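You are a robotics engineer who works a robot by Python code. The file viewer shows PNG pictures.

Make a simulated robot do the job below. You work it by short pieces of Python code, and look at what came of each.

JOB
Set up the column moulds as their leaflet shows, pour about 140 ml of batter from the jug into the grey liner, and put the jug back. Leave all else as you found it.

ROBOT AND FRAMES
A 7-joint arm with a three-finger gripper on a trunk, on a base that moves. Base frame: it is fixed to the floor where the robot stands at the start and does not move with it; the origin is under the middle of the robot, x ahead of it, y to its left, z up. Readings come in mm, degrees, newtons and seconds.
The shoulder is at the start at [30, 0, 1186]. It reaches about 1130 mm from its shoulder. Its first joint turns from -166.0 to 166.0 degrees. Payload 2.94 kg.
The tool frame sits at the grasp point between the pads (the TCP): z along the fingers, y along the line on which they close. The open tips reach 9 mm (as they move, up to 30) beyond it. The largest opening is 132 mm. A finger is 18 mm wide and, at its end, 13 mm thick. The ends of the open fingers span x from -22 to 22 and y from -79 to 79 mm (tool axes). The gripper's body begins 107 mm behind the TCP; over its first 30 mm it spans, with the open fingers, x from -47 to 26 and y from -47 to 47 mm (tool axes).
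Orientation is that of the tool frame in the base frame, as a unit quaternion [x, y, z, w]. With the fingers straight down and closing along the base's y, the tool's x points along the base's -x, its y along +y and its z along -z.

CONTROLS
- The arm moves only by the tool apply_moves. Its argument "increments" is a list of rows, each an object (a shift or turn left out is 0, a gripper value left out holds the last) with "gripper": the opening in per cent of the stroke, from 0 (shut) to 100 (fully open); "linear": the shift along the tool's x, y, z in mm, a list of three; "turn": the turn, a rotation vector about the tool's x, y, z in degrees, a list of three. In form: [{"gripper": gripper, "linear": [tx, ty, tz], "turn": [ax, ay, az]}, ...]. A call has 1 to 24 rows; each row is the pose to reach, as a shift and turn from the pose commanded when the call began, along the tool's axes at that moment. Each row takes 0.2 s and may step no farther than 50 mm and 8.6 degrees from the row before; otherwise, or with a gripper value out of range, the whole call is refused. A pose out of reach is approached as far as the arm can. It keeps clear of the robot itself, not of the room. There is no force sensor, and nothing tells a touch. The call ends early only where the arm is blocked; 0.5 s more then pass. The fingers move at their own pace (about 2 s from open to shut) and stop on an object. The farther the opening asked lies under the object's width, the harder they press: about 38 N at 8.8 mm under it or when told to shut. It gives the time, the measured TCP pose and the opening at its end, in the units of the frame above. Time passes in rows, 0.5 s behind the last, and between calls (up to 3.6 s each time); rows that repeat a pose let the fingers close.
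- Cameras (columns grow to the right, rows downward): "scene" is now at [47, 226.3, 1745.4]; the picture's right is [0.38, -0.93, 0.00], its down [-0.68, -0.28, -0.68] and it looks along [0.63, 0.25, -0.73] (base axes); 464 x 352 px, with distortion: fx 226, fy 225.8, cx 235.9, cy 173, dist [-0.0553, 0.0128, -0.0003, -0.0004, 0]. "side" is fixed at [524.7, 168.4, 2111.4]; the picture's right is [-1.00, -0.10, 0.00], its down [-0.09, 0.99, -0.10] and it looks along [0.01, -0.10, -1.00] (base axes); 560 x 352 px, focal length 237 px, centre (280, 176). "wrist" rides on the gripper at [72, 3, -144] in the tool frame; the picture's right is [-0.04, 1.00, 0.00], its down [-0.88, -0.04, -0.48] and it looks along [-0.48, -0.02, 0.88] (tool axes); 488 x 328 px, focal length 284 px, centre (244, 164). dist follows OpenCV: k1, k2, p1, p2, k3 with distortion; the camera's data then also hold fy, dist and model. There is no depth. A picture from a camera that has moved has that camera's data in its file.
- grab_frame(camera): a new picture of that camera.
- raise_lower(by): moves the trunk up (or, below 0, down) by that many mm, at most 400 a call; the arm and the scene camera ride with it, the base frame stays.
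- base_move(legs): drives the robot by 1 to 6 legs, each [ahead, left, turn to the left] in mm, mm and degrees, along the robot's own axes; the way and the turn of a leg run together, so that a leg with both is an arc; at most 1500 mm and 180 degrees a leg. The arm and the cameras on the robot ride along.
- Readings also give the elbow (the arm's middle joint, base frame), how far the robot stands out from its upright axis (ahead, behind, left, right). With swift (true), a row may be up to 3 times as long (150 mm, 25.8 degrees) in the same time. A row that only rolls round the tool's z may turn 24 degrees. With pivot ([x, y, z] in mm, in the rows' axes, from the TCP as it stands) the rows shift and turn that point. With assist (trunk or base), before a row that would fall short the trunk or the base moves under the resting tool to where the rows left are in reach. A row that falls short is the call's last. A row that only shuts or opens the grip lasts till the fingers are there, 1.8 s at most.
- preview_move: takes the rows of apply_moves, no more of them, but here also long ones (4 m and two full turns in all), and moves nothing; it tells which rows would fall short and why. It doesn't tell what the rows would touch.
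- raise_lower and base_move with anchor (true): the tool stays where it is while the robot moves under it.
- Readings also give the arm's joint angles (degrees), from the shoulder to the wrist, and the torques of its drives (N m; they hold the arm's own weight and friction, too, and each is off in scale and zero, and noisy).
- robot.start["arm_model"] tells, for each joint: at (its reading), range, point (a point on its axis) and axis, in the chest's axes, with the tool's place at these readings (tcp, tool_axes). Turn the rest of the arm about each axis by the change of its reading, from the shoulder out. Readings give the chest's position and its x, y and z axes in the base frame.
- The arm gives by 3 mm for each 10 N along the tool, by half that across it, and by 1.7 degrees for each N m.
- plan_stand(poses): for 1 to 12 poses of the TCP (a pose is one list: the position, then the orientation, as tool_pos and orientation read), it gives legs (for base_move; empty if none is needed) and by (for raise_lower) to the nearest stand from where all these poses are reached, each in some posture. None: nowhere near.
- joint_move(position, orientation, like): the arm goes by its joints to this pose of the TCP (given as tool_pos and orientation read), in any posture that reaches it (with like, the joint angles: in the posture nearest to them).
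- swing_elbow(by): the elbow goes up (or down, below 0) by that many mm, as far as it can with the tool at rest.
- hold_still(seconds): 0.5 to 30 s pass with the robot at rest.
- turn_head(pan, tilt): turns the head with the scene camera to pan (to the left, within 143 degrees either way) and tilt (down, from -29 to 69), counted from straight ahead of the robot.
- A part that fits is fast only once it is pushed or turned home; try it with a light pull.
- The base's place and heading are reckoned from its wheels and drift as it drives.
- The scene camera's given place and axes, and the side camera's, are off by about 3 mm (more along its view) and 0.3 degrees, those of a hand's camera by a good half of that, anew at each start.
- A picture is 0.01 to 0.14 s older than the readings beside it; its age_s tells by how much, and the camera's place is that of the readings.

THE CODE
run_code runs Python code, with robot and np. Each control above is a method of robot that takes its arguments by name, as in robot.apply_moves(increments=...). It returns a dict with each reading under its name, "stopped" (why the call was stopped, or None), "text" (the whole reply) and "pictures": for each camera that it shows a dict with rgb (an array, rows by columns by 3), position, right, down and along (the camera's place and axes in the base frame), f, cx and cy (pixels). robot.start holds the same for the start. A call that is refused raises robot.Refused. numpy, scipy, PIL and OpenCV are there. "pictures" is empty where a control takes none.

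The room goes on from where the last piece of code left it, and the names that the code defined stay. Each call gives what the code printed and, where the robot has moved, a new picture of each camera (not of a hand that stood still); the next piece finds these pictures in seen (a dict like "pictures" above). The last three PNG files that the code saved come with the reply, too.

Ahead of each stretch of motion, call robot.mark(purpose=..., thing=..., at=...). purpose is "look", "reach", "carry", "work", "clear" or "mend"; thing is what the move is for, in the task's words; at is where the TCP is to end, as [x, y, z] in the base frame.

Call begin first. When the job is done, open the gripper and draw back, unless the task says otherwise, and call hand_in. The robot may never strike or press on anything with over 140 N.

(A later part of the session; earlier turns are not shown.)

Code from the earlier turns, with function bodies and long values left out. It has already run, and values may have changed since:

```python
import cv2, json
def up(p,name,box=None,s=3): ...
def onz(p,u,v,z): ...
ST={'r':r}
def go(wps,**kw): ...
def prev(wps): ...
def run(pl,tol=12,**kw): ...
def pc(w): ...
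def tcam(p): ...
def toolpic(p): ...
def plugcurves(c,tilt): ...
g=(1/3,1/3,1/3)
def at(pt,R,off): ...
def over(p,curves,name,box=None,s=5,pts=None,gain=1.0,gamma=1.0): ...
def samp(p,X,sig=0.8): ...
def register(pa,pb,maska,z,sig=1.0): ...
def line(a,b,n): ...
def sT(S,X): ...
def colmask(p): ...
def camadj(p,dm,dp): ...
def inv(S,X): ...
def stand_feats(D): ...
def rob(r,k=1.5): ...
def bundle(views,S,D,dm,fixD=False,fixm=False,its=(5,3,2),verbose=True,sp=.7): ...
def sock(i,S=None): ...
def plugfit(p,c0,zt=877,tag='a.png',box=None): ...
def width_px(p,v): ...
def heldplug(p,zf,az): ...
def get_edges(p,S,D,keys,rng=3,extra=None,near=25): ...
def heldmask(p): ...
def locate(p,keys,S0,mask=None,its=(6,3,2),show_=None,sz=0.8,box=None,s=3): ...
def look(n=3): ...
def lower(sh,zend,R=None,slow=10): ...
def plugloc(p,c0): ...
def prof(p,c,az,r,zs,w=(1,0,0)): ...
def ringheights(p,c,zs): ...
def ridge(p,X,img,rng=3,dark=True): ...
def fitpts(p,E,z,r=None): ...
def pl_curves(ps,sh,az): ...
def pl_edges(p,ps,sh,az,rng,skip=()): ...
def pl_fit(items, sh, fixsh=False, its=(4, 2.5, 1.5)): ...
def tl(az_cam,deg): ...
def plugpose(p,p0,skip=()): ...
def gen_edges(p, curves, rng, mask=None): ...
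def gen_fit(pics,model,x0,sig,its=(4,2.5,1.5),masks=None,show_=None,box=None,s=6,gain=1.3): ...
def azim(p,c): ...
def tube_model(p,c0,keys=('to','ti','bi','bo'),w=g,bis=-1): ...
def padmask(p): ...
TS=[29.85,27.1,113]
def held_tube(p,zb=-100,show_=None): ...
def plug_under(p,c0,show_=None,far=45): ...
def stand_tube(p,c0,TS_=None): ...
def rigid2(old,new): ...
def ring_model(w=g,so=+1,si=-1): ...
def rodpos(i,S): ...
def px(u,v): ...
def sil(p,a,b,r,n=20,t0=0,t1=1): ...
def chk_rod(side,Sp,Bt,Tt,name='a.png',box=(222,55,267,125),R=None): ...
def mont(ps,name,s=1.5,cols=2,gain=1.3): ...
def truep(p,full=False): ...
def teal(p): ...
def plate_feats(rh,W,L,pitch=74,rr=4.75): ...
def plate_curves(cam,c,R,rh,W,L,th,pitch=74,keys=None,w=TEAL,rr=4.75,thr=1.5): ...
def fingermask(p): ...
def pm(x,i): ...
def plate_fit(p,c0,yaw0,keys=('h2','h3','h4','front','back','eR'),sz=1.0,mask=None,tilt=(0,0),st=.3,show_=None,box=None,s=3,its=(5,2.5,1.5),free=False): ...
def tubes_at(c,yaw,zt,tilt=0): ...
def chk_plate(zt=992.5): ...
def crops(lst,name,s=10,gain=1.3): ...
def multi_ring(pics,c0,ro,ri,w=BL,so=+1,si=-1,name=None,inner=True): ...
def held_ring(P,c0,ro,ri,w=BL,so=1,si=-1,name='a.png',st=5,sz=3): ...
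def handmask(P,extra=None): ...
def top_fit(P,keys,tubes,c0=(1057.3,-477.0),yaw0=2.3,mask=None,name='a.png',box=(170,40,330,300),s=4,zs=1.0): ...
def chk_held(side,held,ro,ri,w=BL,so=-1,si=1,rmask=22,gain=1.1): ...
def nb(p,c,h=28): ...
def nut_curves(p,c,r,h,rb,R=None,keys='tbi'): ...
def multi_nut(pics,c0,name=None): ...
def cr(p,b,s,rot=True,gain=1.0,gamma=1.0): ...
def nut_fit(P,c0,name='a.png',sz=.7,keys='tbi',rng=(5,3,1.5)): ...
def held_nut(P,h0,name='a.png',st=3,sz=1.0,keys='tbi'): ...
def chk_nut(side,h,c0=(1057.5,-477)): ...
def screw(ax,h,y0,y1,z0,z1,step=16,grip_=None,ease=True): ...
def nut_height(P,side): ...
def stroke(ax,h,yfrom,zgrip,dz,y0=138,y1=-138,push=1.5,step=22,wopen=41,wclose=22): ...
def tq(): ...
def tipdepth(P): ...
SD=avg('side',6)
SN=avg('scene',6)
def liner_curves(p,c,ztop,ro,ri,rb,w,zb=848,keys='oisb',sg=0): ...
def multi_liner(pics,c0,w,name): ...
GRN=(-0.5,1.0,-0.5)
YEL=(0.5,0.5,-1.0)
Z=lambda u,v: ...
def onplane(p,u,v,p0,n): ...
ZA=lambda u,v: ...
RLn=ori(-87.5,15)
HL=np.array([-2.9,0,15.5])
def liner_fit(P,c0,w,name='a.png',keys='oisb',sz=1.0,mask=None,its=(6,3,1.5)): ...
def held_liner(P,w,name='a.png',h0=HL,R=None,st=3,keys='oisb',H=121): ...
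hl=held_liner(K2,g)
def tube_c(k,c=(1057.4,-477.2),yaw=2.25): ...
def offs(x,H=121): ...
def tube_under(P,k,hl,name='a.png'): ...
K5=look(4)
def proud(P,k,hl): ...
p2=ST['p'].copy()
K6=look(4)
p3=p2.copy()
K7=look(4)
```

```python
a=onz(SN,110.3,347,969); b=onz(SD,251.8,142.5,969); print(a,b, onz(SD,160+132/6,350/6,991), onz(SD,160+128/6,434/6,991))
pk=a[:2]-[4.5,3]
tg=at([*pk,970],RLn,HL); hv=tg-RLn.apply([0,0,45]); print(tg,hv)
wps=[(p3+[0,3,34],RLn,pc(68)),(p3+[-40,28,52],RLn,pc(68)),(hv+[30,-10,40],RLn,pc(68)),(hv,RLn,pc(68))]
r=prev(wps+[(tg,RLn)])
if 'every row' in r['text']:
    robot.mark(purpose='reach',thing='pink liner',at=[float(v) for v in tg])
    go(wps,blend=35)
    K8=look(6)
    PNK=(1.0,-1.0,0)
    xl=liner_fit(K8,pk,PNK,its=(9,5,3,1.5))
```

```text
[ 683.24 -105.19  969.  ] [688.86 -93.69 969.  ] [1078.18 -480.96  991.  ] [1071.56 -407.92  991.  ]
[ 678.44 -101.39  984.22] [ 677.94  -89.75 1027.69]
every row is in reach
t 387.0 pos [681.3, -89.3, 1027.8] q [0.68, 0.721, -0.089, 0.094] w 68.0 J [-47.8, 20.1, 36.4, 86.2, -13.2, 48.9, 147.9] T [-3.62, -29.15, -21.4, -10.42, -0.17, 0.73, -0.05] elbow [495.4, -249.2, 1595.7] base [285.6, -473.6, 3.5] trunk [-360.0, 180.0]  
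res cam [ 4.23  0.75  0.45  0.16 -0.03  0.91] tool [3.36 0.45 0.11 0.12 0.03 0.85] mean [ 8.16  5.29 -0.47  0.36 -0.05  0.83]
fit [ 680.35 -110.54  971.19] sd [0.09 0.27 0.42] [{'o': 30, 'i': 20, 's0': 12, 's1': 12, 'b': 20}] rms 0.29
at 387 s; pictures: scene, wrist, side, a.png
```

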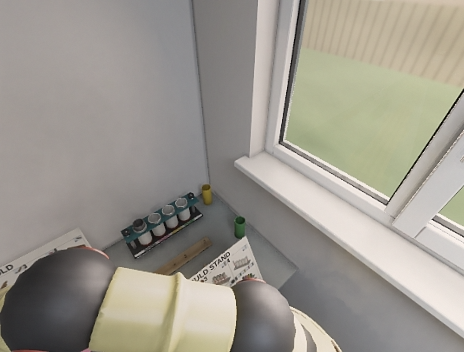

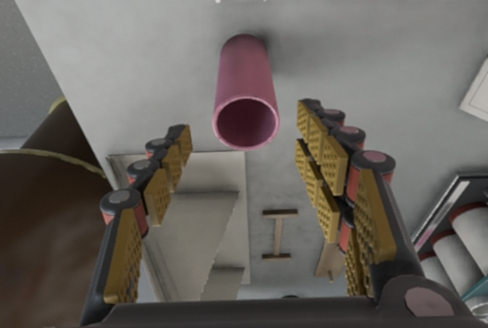

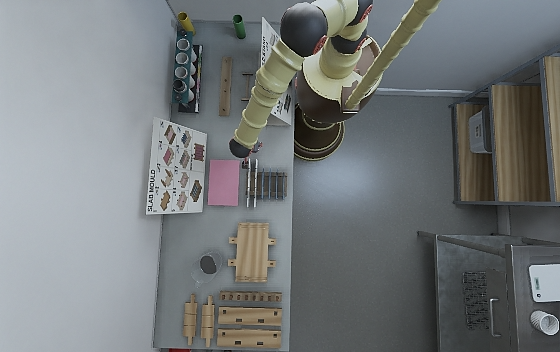

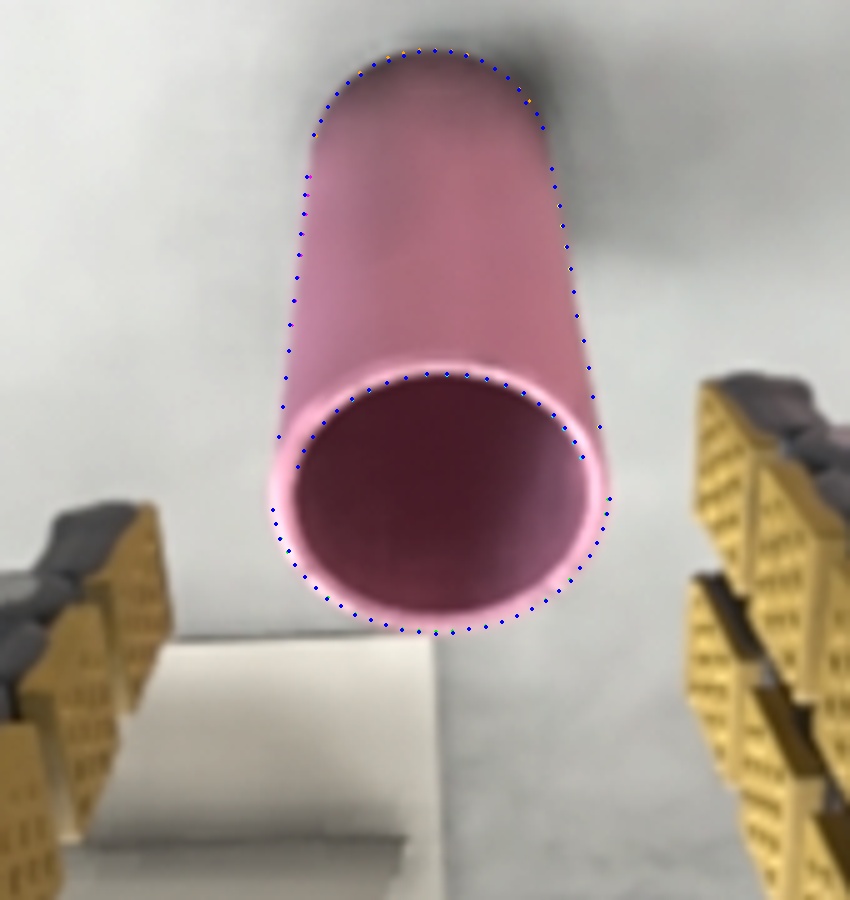

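```python
tg=at([680.35,-110.6,971.0],RLn,HL+[0.3,0,0]); print(tg)
run([(tg-RLn.apply([0,0,d]),RLn,pc(w)) for d,w in ((35,67),(19,66),(6,64),(0,62),(0,43))])
robot.mark(purpose='carry',thing='pink liner',at=[1056.,-434.,1027.])
go([(tg+[0,0,14],RLn),(tg+[45,-30,110],RLn)],v=36,acc=10,blend=12)
K9=look(6)
hl=held_liner(K9,PNK)
```

```text
[ 680.07 -104.08  985.3 ]
t 389.4 pos [683.3, -103.5, 984.8] q [0.681, 0.721, -0.089, 0.093] w 50.7 J [-46.6, 22.7, 38.6, 85.8, -14.3, 44.4, 148.3] T [-3.15, -28.27, -22.09, -9.64, -0.23, 0.91, 0.05] elbow [510.1, -240.9, 1573.9] base [285.6, -473.6, 3.5] trunk [-360.0, 180.0]  
t 391.3 pos [729.5, -133.4, 1095.0] q [0.681, 0.721, -0.089, 0.093] w 50.7 J [-41.3, 15.2, 33.5, 87.5, -13.5, 54.3, 140.7] T [-3.55, -27.93, -21.7, -11.55, -0.28, 0.57, 0.08] elbow [494.9, -292.2, 1629.8] base [285.6, -473.6, 3.5] trunk [-360.0, 180.0]  
res cam [4.46 0.   0.04 0.27 0.16 0.77] tool [ 4.43  0.68 -0.3   0.2   0.11  0.76] mean [ 7.28  4.79 -0.05  0.33 -0.01  0.82]
fit [  0.56  -6.81 -12.46  -0.09   0.42] sd [0.11 0.26 0.29 0.11 0.1 ] [{'o': 24, 'i': 20, 'i2': 20, 's0': 10, 's1': 10, 'b': 24}] rms 0.18
top [  0.56  -6.81 -12.46] bottom [  -0.32   -7.   -133.46]
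at 391 s; pictures: scene, wrist, side, a.png
```

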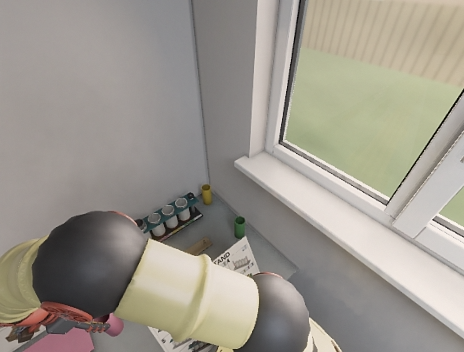

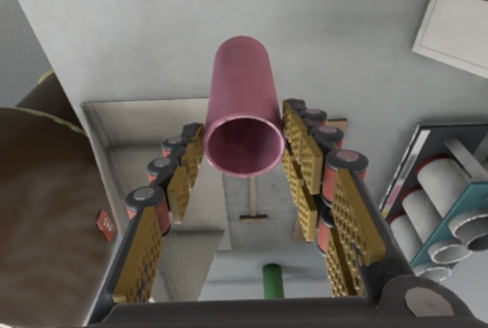

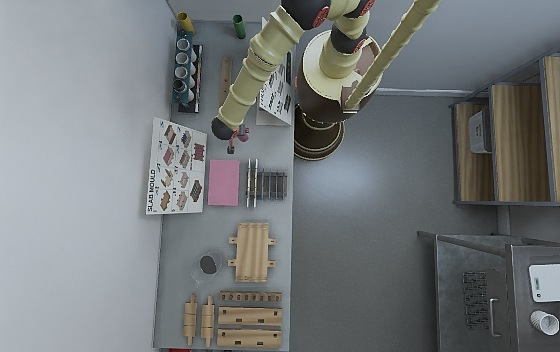

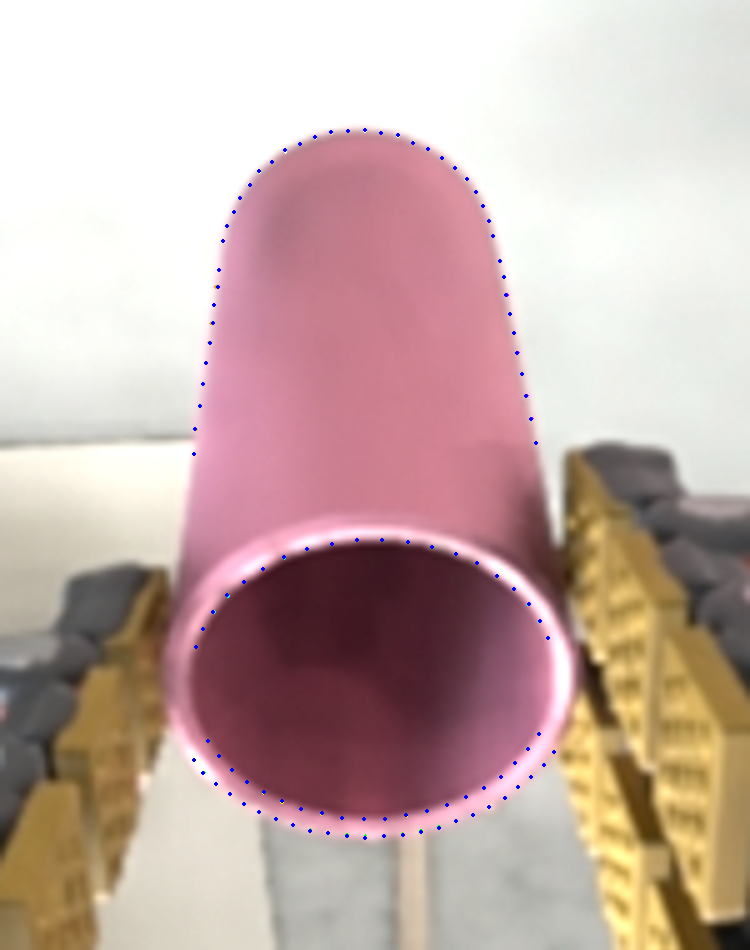

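```python
Tt,Bt=offs(hl)
hv=tube_c(2)+[0,0,12]-Bt; print(hv)
go([(np.array([850,-270,1165.]),RLn),(hv+[-22,10,36],RLn),(hv+[0,0,14],RLn),(hv,RLn)],blend=40)
K10=look(8)
tc,Bw=tube_under(K10,2,hl)
```

```text
[1056.27 -433.23 1136.46]
t 394.6 pos [1066.6, -427.0, 1135.0] q [0.681, 0.721, -0.089, 0.093] w 50.7 J [-4.9, 39.7, 19.4, 57.3, -16.2, 65.6, 102.3] T [-2.98, -38.93, -26.02, -14.79, -0.56, 0.32, 0.1] elbow [668.9, -420.7, 1548.0] base [285.6, -473.6, 3.5] trunk [-360.0, 180.0]  
res cam [ 9.87  5.86 -1.34  0.22  0.13  0.75] tool [10.33  6.23 -1.46  0.2   0.11  0.76] mean [6.98 5.06 0.34 0.3  0.01 0.81]
fit [1054.36 -439.29  993.11   -0.01   -0.04] sd [0.13 0.2  0.5  0.18 0.44] [{'o': 60, 'i': 48, 'front': 20, 'back': 20, 'eR': 8}] rms 0.49
tube [1054.36 -439.29  993.11] liner bottom [1055.95 -440.23 1003.  ] shift [-1.59  0.94]
at 395 s; pictures: scene, wrist, side, a.png
```

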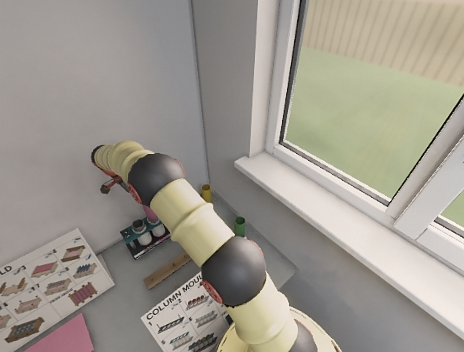

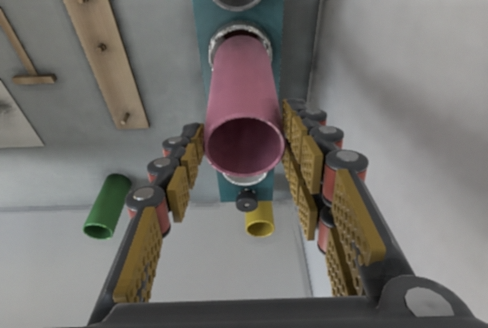

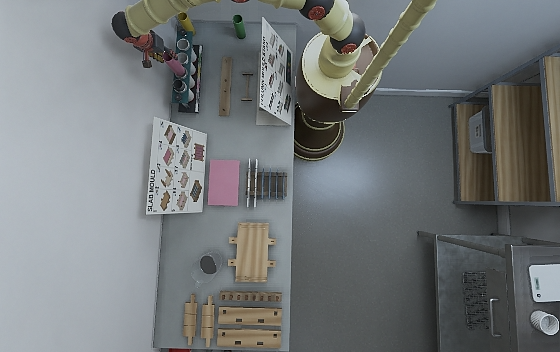

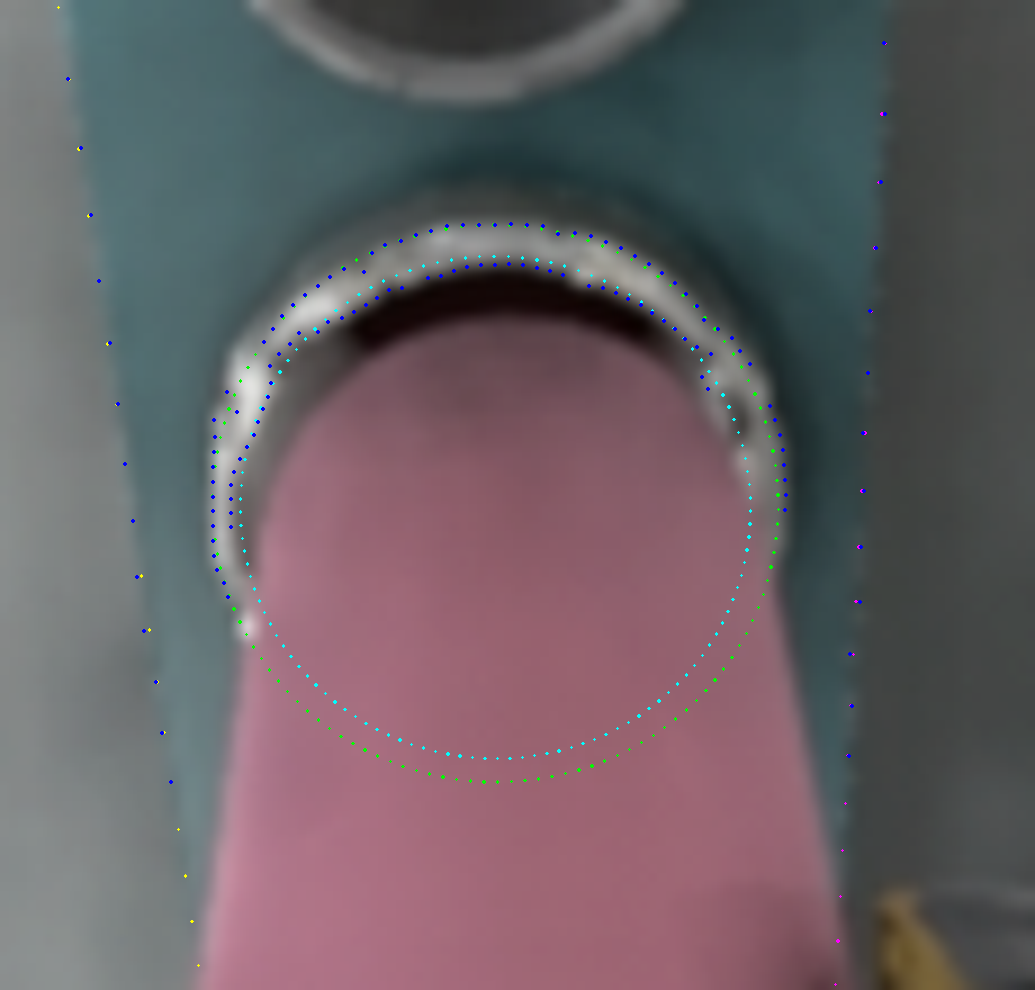

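```python
def insert_liner(P,sh,hl,name='a.png'):
    rz=P['res'][2]; p1=ST['p']+[sh[0],sh[1],0]; zs=1013.5-rz-hl[2]
    r=run([(p1+[0,0,-z],RLn,None) for z in (2,5.5,10,16,24,36)])
    dz=r['tool_pos'][2]-ST['p'][2]-rz; print('dz',dz)
    if dz>3: raise RuntimeError('caught')
    z0=ST['p'][2]; H=z0-zs
    run([(np.r_[p1[:2]-f*np.array([0.5,0.2]),zs+H*(1-f)+e],RLn,None) for f,e in ((.14,0),(.36,0),(.58,0),(.78,0),(.91,0),(.98,0),(1,-2),(1,-3.5))])
    Q=look(4); up(Q,name,(150,10,340,220),4); proud(Q,1,hl); return Q,zs
K11,zs=insert_liner(K10,[-1.5,0.9],hl)
```

```text
t 396.9 pos [1064.4, -424.8, 1098.9] q [0.68, 0.721, -0.089, 0.094] w 50.7 J [-5.1, 40.8, 21.1, 57.9, -16.7, 62.3, 103.6] T [-3.37, -38.66, -25.51, -14.0, -0.3, 0.43, -0.05] elbow [675.5, -415.3, 1534.1] base [285.6, -473.6, 3.5] trunk [-360.0, 180.0]  
dz -0.1584838780447626
t 398.6 pos [1063.2, -426.0, 1026.7] q [0.68, 0.721, -0.087, 0.097] w 50.7 J [-5.1, 44.6, 23.7, 57.5, -17.9, 56.3, 105.8] T [-3.58, -34.82, -22.55, -11.58, 0.09, 1.03, -0.03] elbow [693.3, -415.6, 1496.9] base [285.6, -473.6, 3.5] trunk [-360.0, 180.0]  
res cam [ 8.1   7.64  3.1   0.16 -0.3   0.82] tool [ 8.93  6.53  2.84  0.04 -0.37  0.9 ] mean [ 7.07  5.12  0.76  0.25 -0.02  0.81]
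liner top true z 1013.8159215917599 over tube 22.81592159175989 in hand [  0.57  -7.07 -13.01]
at 399 s; pictures: scene, wrist, side, a.png
```

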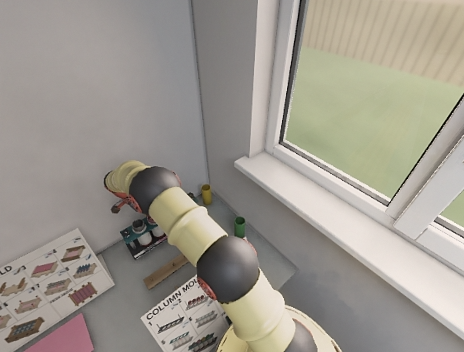

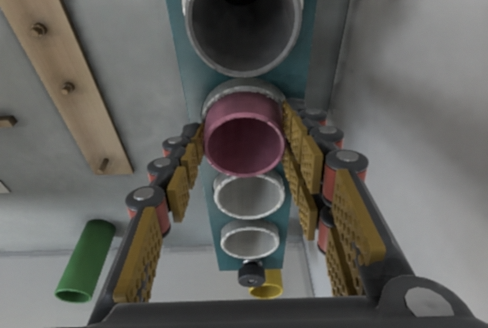

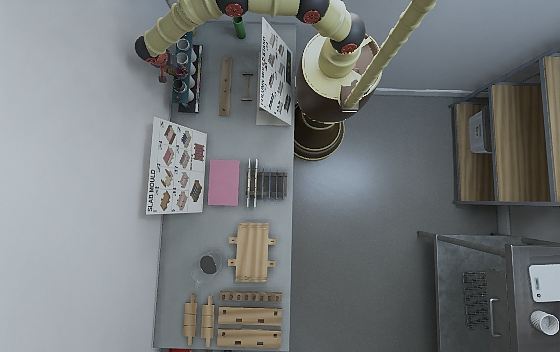

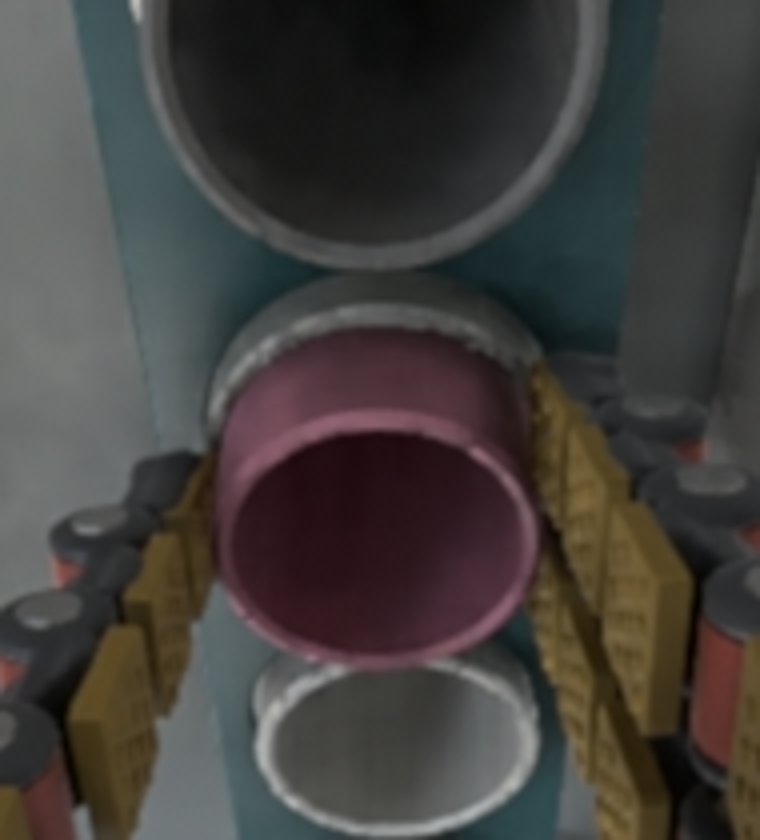

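```python
p3=np.r_[ST['p'][:2],zs]
robot.mark(purpose='clear',thing='pink liner',at=[float(v) for v in p3+[0,0,35]])
run([(p3,RLn,pc(66))]*2+[(p3+[0,0,6],RLn,pc(66)),(p3+[0,1,22],RLn,pc(66))])
tg=at([1090,-754.5,972.5],RLn,HL); hv=tg-RLn.apply([0,0,45]); print(tg,hv)
robot.mark(purpose='reach',thing='yellow liner',at=[float(v) for v in tg])
go([(p3+[2,-25,42],RLn,pc(66)),(hv+[-2,15,35],RLn,pc(66)),(hv,RLn,pc(66))],blend=30)
print(ST['r']['stands out'])
K12=look(6)
def hm2(P):
    m=np.zeros((328,488),np.uint8); m[292:]=1
    cv2.fillConvexPoly(m,np.array([[195,120],[195,165],[130,328],[60,328],[95,190],[165,120]]),1)
    cv2.fillConvexPoly(m,np.array([[292,95],[330,95],[405,150],[440,328],[340,328],[292,170]]),1); return m
xl=liner_fit(K12,[1090,-754.5],YEL,mask=hm2(K12))
```

```text
t 399.9 pos [1061.4, -425.2, 1048.7] q [0.68, 0.722, -0.088, 0.092] w 65.6 J [-5.0, 43.4, 22.8, 57.6, -17.1, 58.4, 104.8] T [-3.18, -37.8, -25.19, -13.44, -0.44, 0.45, -0.01] elbow [689.7, -415.0, 1508.3] base [285.6, -473.6, 3.5] trunk [-360.0, 180.0]  
[1089.7  -747.69  986.72] [1089.19 -736.06 1030.19]
t 402.9 pos [1100.5, -728.1, 1027.9] q [0.68, 0.722, -0.086, 0.094] w 65.6 J [17.4, 55.1, 17.2, 46.0, -16.6, 58.0, 81.5] T [-3.67, -42.13, -26.12, -13.97, -0.47, 0.06, 0.05] elbow [712.3, -566.8, 1451.6] base [285.6, -473.6, 3.5] trunk [-360.0, 180.0]  
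[849.0, 270.0, 270.0, 335.0]
res cam [12.83  7.86 -4.08  0.4  -0.05  0.92] tool [11.31  7.96 -2.29  0.37 -0.19  0.96] mean [ 7.65  5.2   0.33  0.26 -0.02  0.82]
fit [1089.99 -754.9   974.09] sd [0.1  0.33 0.45] [{'o': 30, 'i': 20, 's0': 12, 's1': 12, 'b': 20}] rms 0.38
at 403 s; pictures: scene, wrist, side, a.png
```

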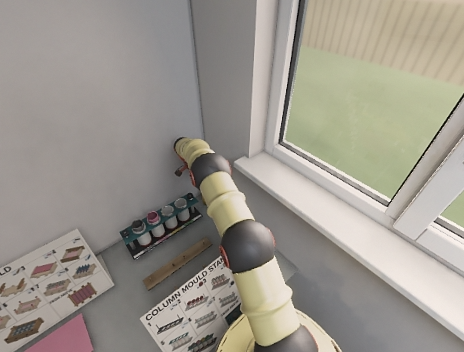

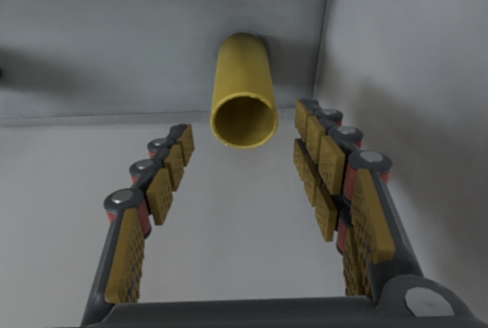

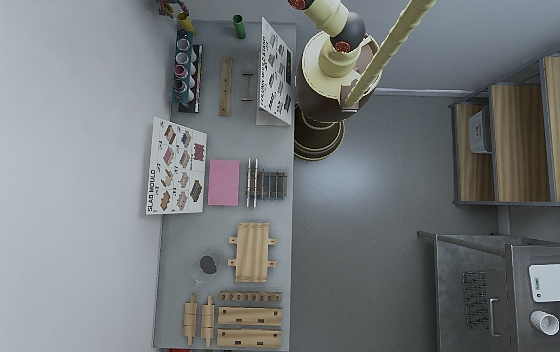

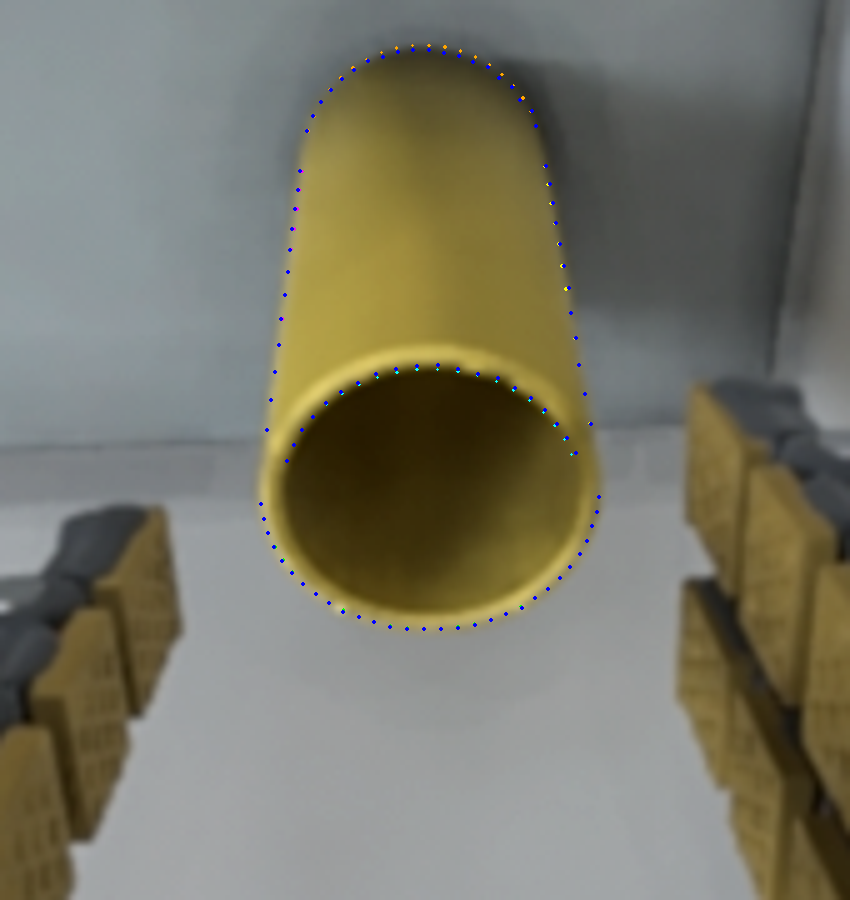

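```python
tg=at([1089.9,-754.9,973.8],RLn,HL+[0.3,0,0]); print(tg)
run([(tg-RLn.apply([0,0,d]),RLn,pc(w)) for d,w in ((35,66),(19,65),(6,64),(0,62),(0,43))])
robot.mark(purpose='carry',thing='yellow liner',at=[1059.,-508.,1027.])
go([(tg+[0,1,14],RLn),(tg+[-8,18,130],RLn)],v=36,acc=10,blend=12)
K13=look(6)
_pm=padmask; PM51=_pm(K9); padmask=lambda P:PM51
hl=held_liner(K13,YEL)
```

```text
[1089.62 -748.38  988.1 ]
t 404.8 pos [1102.4, -741.0, 984.9] q [0.681, 0.721, -0.089, 0.092] w 50.8 J [18.2, 59.1, 17.3, 43.9, -16.9, 56.0, 81.4] T [-2.75, -42.45, -26.14, -14.06, -0.45, -0.04, 0.07] elbow [724.1, -575.3, 1423.9] base [285.6, -473.6, 3.5] trunk [-360.0, 180.0]  
t 406.7 pos [1094.7, -723.8, 1116.9] q [0.681, 0.721, -0.088, 0.091] w 50.8 J [17.2, 48.6, 15.6, 48.5, -15.6, 63.6, 79.9] T [-2.9, -40.7, -27.24, -14.34, -0.39, -0.06, -0.01] elbow [696.4, -564.6, 1505.6] base [285.6, -473.6, 3.5] trunk [-360.0, 180.0]  
res cam [12.33  6.01 -0.95  0.37  0.09  0.65] tool [13.08  6.58 -1.2   0.44  0.19  0.75] mean [ 8.3   5.19  0.18  0.26 -0.    0.81]
fit [  0.24  -4.95 -12.33  -0.31  -0.24] sd [0.12 0.29 0.31 0.12 0.1 ] [{'o': 24, 'i': 20, 'i2': 19, 's0': 10, 's1': 10, 'b': 24}] rms 0.17
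top [  0.24  -4.95 -12.33] bottom [   0.74   -5.61 -133.33]
at 407 s; pictures: scene, wrist, side, a.png
```

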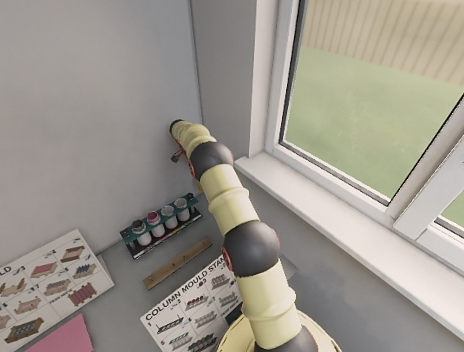

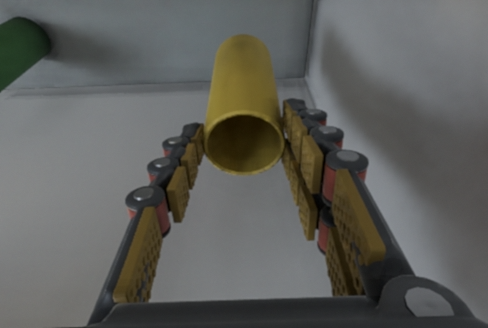

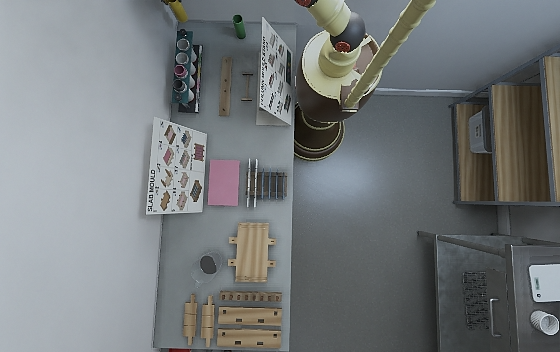

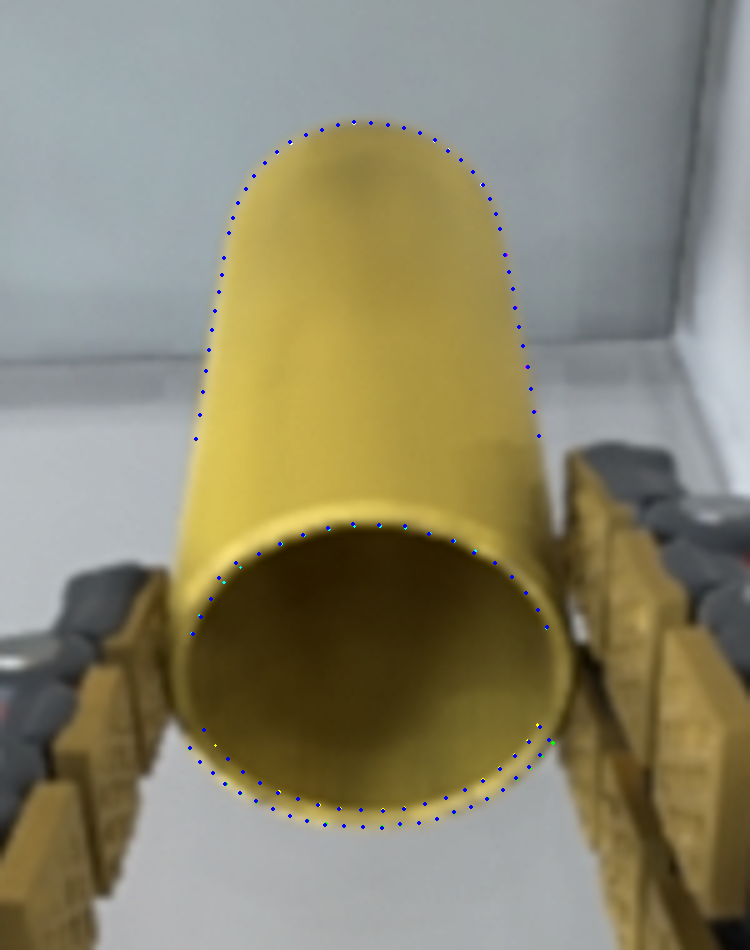

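```python
Tt,Bt=offs(hl)
hv=tube_c(3)+[-0.5,0.5,13]-Bt; print(hv)
go([(np.array([1079,-718,1163.]),RLn),(hv+[1,-20,26],RLn),(hv+[0,0,10],RLn),(hv,RLn)],blend=20)
K14=look(8)
tc,Bw=tube_under(K14,3,hl)
```

```text
[1057.62 -508.06 1137.33]
t 409.1 pos [1069.3, -500.7, 1134.8] q [0.681, 0.721, -0.088, 0.092] w 50.8 J [0.7, 38.7, 20.1, 58.2, -16.5, 63.6, 97.3] T [-3.48, -38.32, -25.42, -14.18, -0.57, 0.24, 0.01] elbow [668.3, -452.5, 1548.9] base [285.6, -473.5, 3.5] trunk [-360.0, 180.0]  
res cam [11.09  7.78 -3.46  0.36  0.02  0.77] tool [11.68  7.36 -2.53  0.37  0.11  0.76] mean [ 8.76  5.32 -0.76  0.26  0.01  0.8 ]
fit [1057.71 -515.42  994.54   -0.95    0.  ] sd [0.14 0.22 0.62 0.2  0.5 ] [{'o': 56, 'i': 35, 'front': 14, 'back': 13}] rms 0.45
tube [1057.71 -515.42  994.54] liner bottom [1058.35 -513.67 1004.  ] shift [-0.65 -1.74]
at 409 s; pictures: scene, wrist, side, a.png
```

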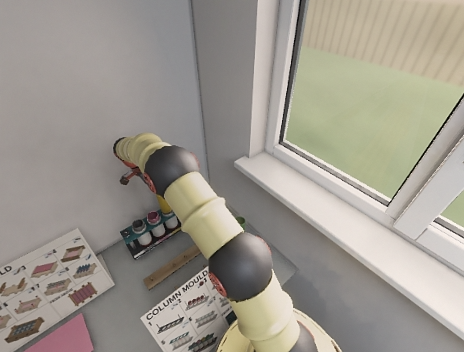

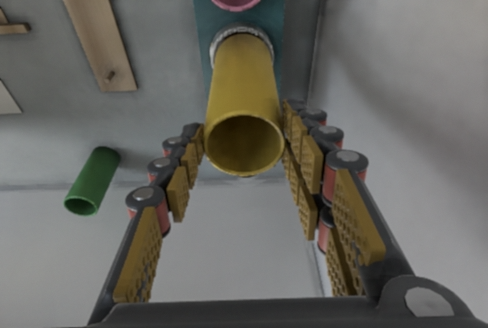

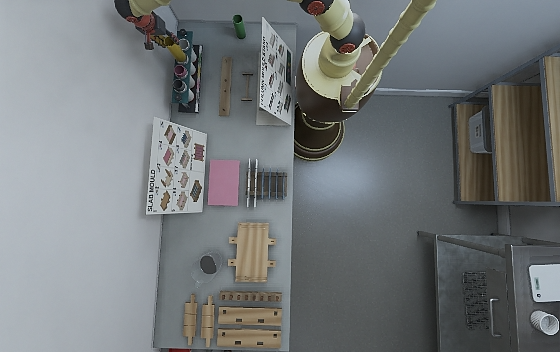

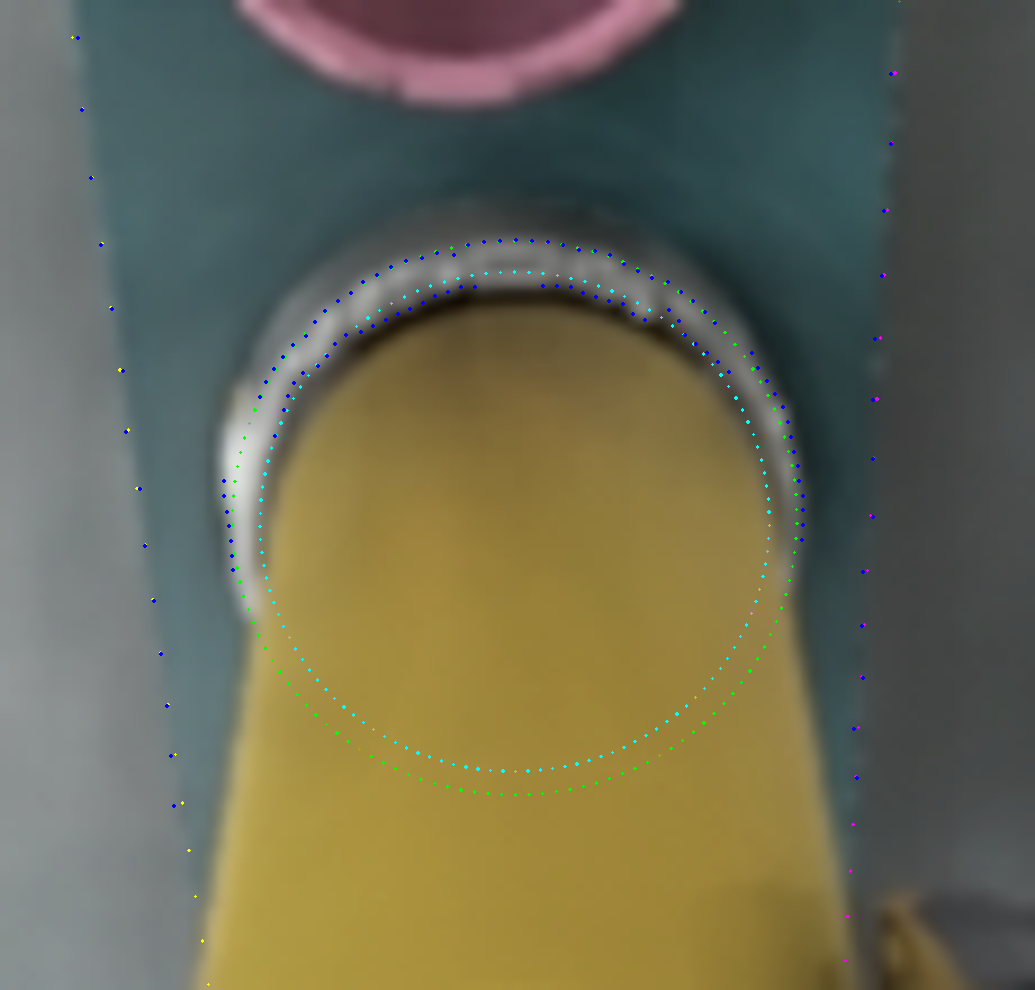

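```python
K14['res'][2]=-2.2
K15,zs=insert_liner(K14,[-0.6,-1.6],hl)
```

```text
t 410.9 pos [1067.4, -502.8, 1100.2] q [0.681, 0.721, -0.088, 0.092] w 50.8 J [1.0, 39.9, 21.7, 58.8, -16.9, 60.3, 98.1] T [-2.53, -37.72, -26.06, -14.39, -0.5, 0.54, 0.03] elbow [682.1, -454.7, 1539.2] base [285.6, -473.6, 3.5] trunk [-360.0, 180.0]  
dz 1.0694793589354505
t 412.8 pos [1067.9, -503.6, 1027.0] q [0.681, 0.721, -0.088, 0.094] w 50.8 J [0.9, 44.5, 23.8, 57.5, -18.0, 55.1, 100.2] T [-3.47, -32.12, -20.15, -10.87, 0.1, 0.23, -0.03] elbow [700.2, -452.2, 1499.6] base [285.6, -473.6, 3.5] trunk [-360.0, 180.0]  
res cam [10.87  6.89  2.21  0.32  0.08  0.71] tool [11.38  6.26  2.47  0.21 -0.05  0.78] mean [ 9.27  5.3  -0.3   0.26  0.    0.8 ]
liner top true z 1014.1124878462327 over tube 23.11248784623274 in hand [  0.28  -5.45 -12.76]
at 413 s; pictures: scene, wrist, side, a.png
```

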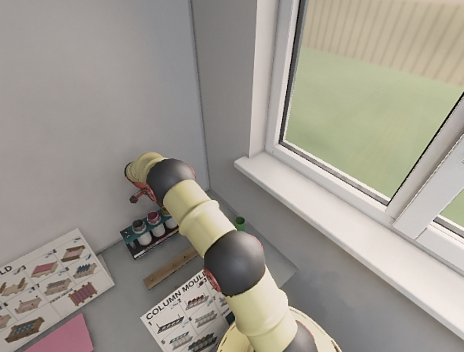

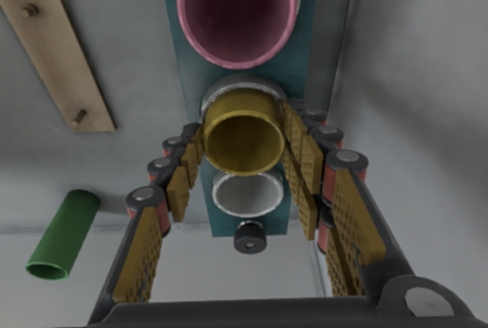

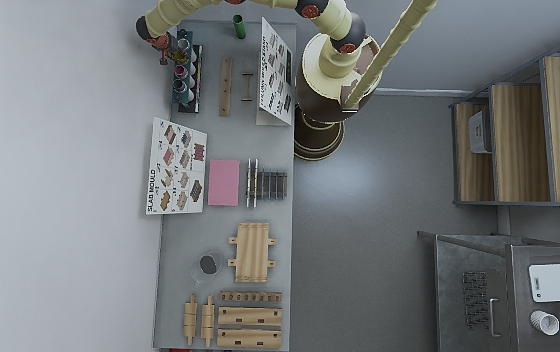

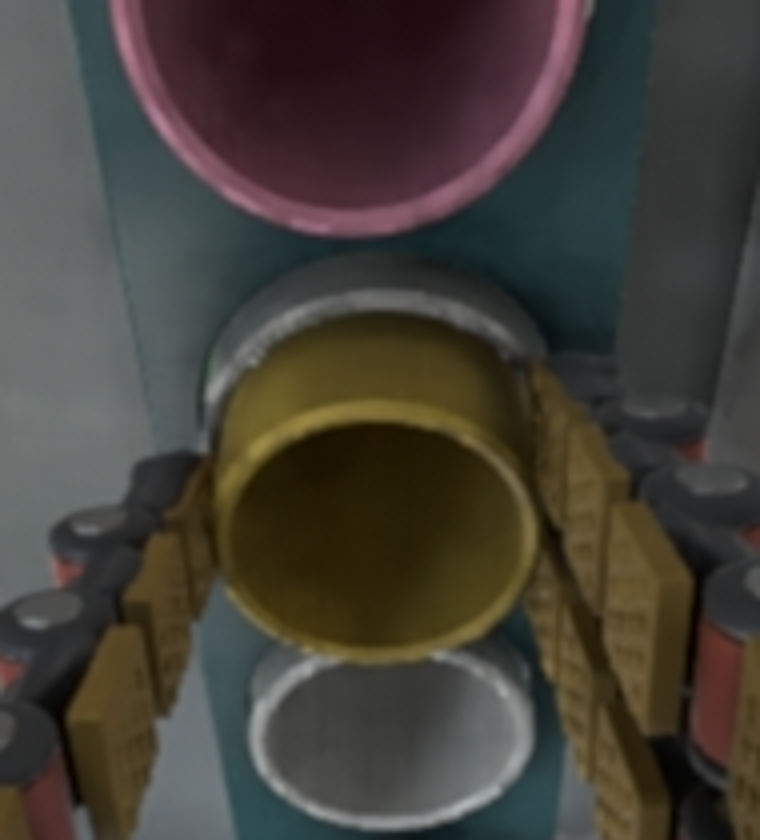

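```python
p3=np.r_[ST['p'][:2],zs]
robot.mark(purpose='clear',thing='yellow liner',at=[float(v) for v in p3+[0,0,35]])
run([(p3,RLn,pc(66))]*2+[(p3+[0,0,6],RLn,pc(66)),(p3+[0,1,22],RLn,pc(66))])
tg=at([803.7,-758.4,973.5],RLn,HL); hv=tg-RLn.apply([0,0,45]); print(tg,hv)
robot.mark(purpose='reach',thing='green liner',at=[float(v) for v in tg])
go([(p3+[-20,-15,42],RLn,pc(66)),(hv+[12,25,35],RLn,pc(66)),(hv,RLn,pc(66))],blend=30)
print(ST['r']['stands out'])
K16=look(6)
xl=liner_fit(K16,[803.7,-758.4],GRN,mask=hm2(K16))
```

```text
t 414.1 pos [1066.1, -501.2, 1047.8] q [0.681, 0.721, -0.088, 0.094] w 65.6 J [0.8, 42.7, 23.5, 58.4, -17.8, 56.4, 99.8] T [-2.94, -37.98, -25.15, -13.23, -0.29, 0.37, -0.05] elbow [692.4, -456.5, 1512.0] base [285.6, -473.6, 3.5] trunk [-360.0, 180.0]  
[ 803.4  -751.59  987.72] [ 802.89 -739.96 1031.19]
t 417.2 pos [813.4, -735.3, 1026.2] q [0.681, 0.721, -0.088, 0.094] w 65.6 J [25.5, 13.9, 40.2, 92.1, -27.4, 30.1, 88.4] T [-3.46, -26.96, -20.96, -10.06, -0.23, 0.18, 0.06] elbow [556.9, -567.3, 1612.0] base [285.6, -473.6, 3.5] trunk [-360.0, 180.0]  
[561.0, 270.0, 270.0, 324.0]
res cam [12.22  2.99 -4.63  0.37  0.08  0.79] tool [10.51  4.66 -4.99  0.21 -0.05  0.78] mean [10.21  5.71 -0.94  0.28  0.    0.79]
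fit [ 806.15 -759.93  974.61] sd [0.1  0.33 0.46] [{'o': 30, 'i': 20, 's0': 12, 's1': 12, 'b': 19}] rms 0.42
at 417 s; pictures: scene, wrist, side, a.png
```

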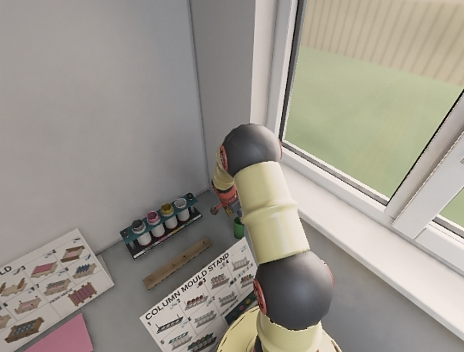

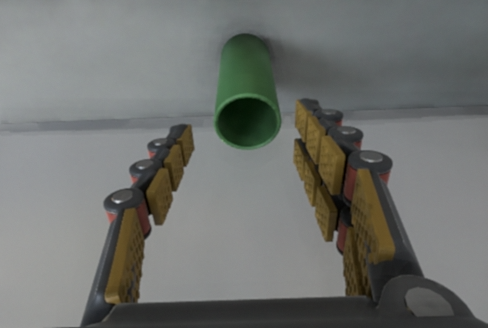

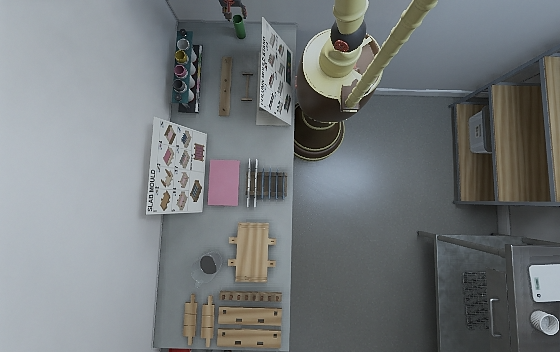

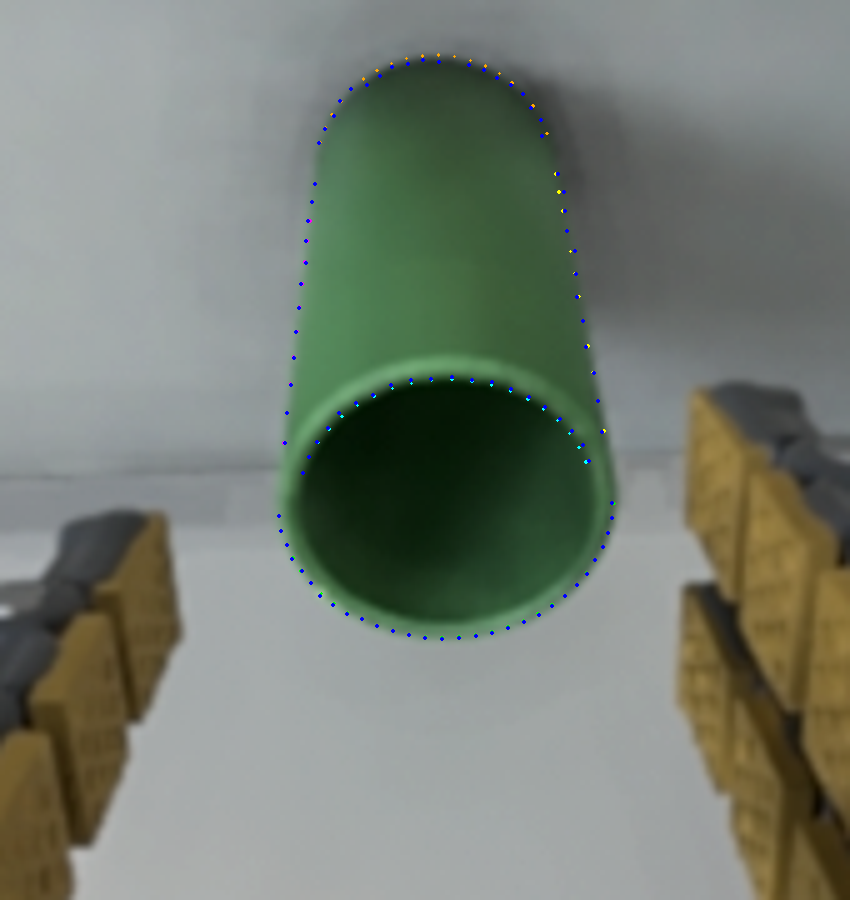

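```python
tg=at([806.0,-760.0,974.2],RLn,HL+[0.3,0,0]); print(tg)
run([(tg-RLn.apply([0,0,d]),RLn,pc(w)) for d,w in ((35,66),(19,65),(6,64),(0,62),(0,43))])
robot.mark(purpose='carry',thing='green liner',at=[1062.,-582.,1027.])
go([(tg+[0,2,14],RLn),(tg+[30,50,95],RLn)],v=36,acc=10,blend=12)
K17=look(6)
hl=held_liner(K17,GRN)
```

```text
[ 805.72 -753.48  988.5 ]
t 419.0 pos [817.3, -750.2, 984.5] q [0.681, 0.721, -0.088, 0.095] w 50.7 J [26.7, 18.2, 42.4, 88.8, -30.5, 27.0, 90.8] T [-2.95, -27.15, -21.53, -10.51, -0.08, 0.04, -0.02] elbow [579.0, -583.3, 1582.5] base [285.6, -473.6, 3.5] trunk [-360.0, 180.0]  
t 420.7 pos [847.7, -700.1, 1080.5] q [0.681, 0.72, -0.089, 0.095] w 50.7 J [20.7, 12.1, 36.9, 90.5, -23.5, 37.2, 88.3] T [-2.42, -26.2, -22.28, -12.23, -0.25, 0.34, -0.04] elbow [550.8, -543.0, 1628.8] base [285.6, -473.6, 3.5] trunk [-360.0, 180.0]  
res cam [12.59  3.19 -4.2   0.07 -0.02  0.67] tool [11.98  3.38 -3.    0.04 -0.07  0.7 ] mean [11.19  6.07 -1.37  0.26 -0.02  0.78]
fit [  0.31  -4.85 -13.18  -0.08   0.31] sd [0.13 0.29 0.33 0.13 0.11] [{'o': 24, 'i': 19, 'i2': 20, 's0': 10, 's1': 10, 'b': 24}] rms 0.27
top [  0.31  -4.85 -13.18] bottom [  -0.35   -5.02 -134.18]
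at 421 s; pictures: scene, wrist, side, a.png
```

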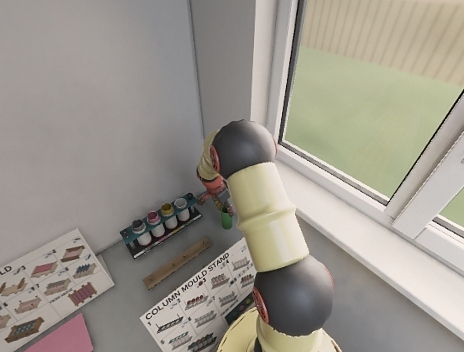

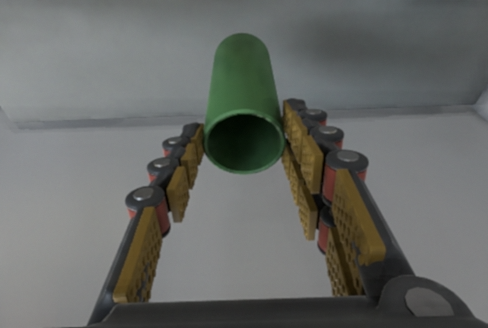

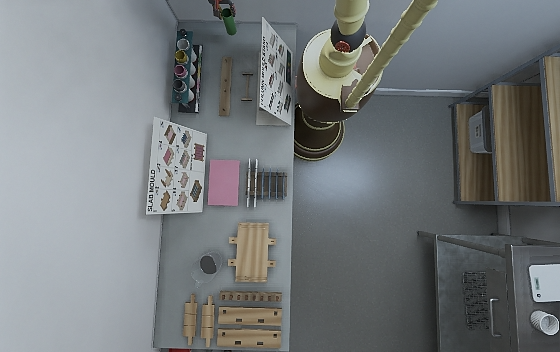

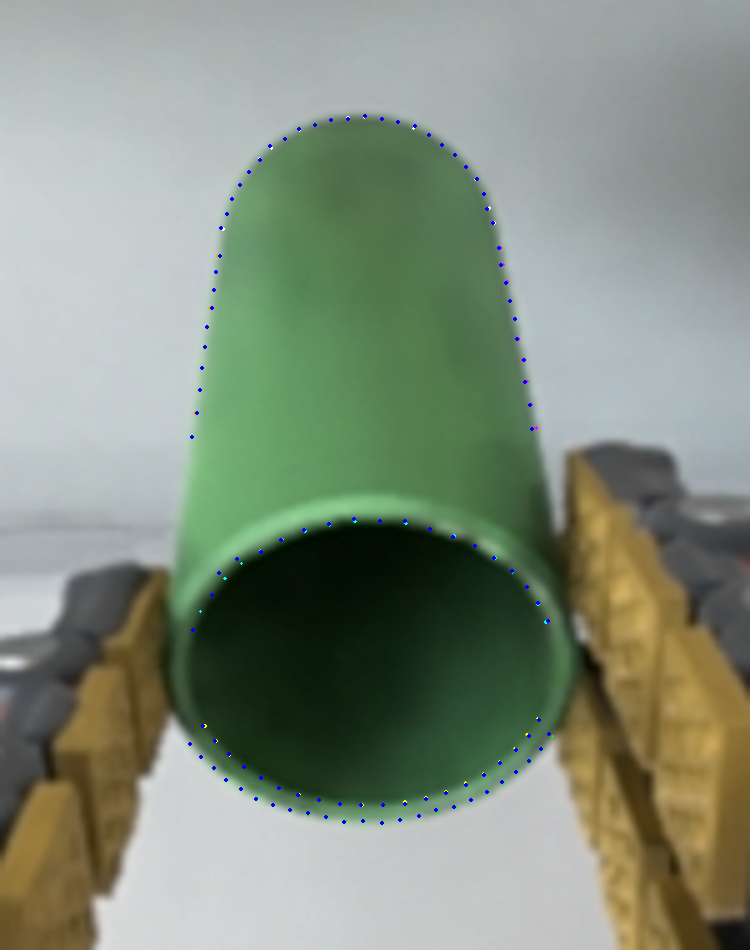

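```python
Tt,Bt=offs(hl)
hv=tube_c(4)+[-0.8,0,13.5]-Bt; print(hv)
go([(np.array([930,-630,1155.]),RLn),(hv+[-20,-5,26],RLn),(hv+[0,0,10],RLn),(hv,RLn)],blend=30)
K18=look(8)
tc,Bw=tube_under(K18,4,hl)
```

```text
[1061.3  -583.09 1138.68]
t 423.2 pos [1072.7, -576.4, 1135.3] q [0.682, 0.721, -0.087, 0.094] w 50.7 J [6.6, 38.7, 20.7, 57.0, -16.5, 62.5, 91.6] T [-2.94, -38.4, -26.21, -14.74, -0.56, 0.15, 0.0] elbow [672.5, -491.0, 1550.9] base [285.6, -473.6, 3.5] trunk [-360.0, 180.0]  
res cam [13.07  7.26 -3.85  0.38 -0.11  0.77] tool [11.4   6.69 -3.38  0.3  -0.14  0.71] mean [11.46  6.19 -1.65  0.28 -0.05  0.78]
fit [1060.73 -587.65  995.05   -0.36    0.  ] sd [0.14 0.22 0.64 0.2  0.5 ] [{'o': 63, 'i': 38, 'front': 14, 'back': 14}] rms 0.63
tube [1060.73 -587.65  995.05] liner bottom [1060.96 -588.11 1004.5 ] shift [-0.23  0.46]
at 423 s; pictures: scene, wrist, side, a.png
```

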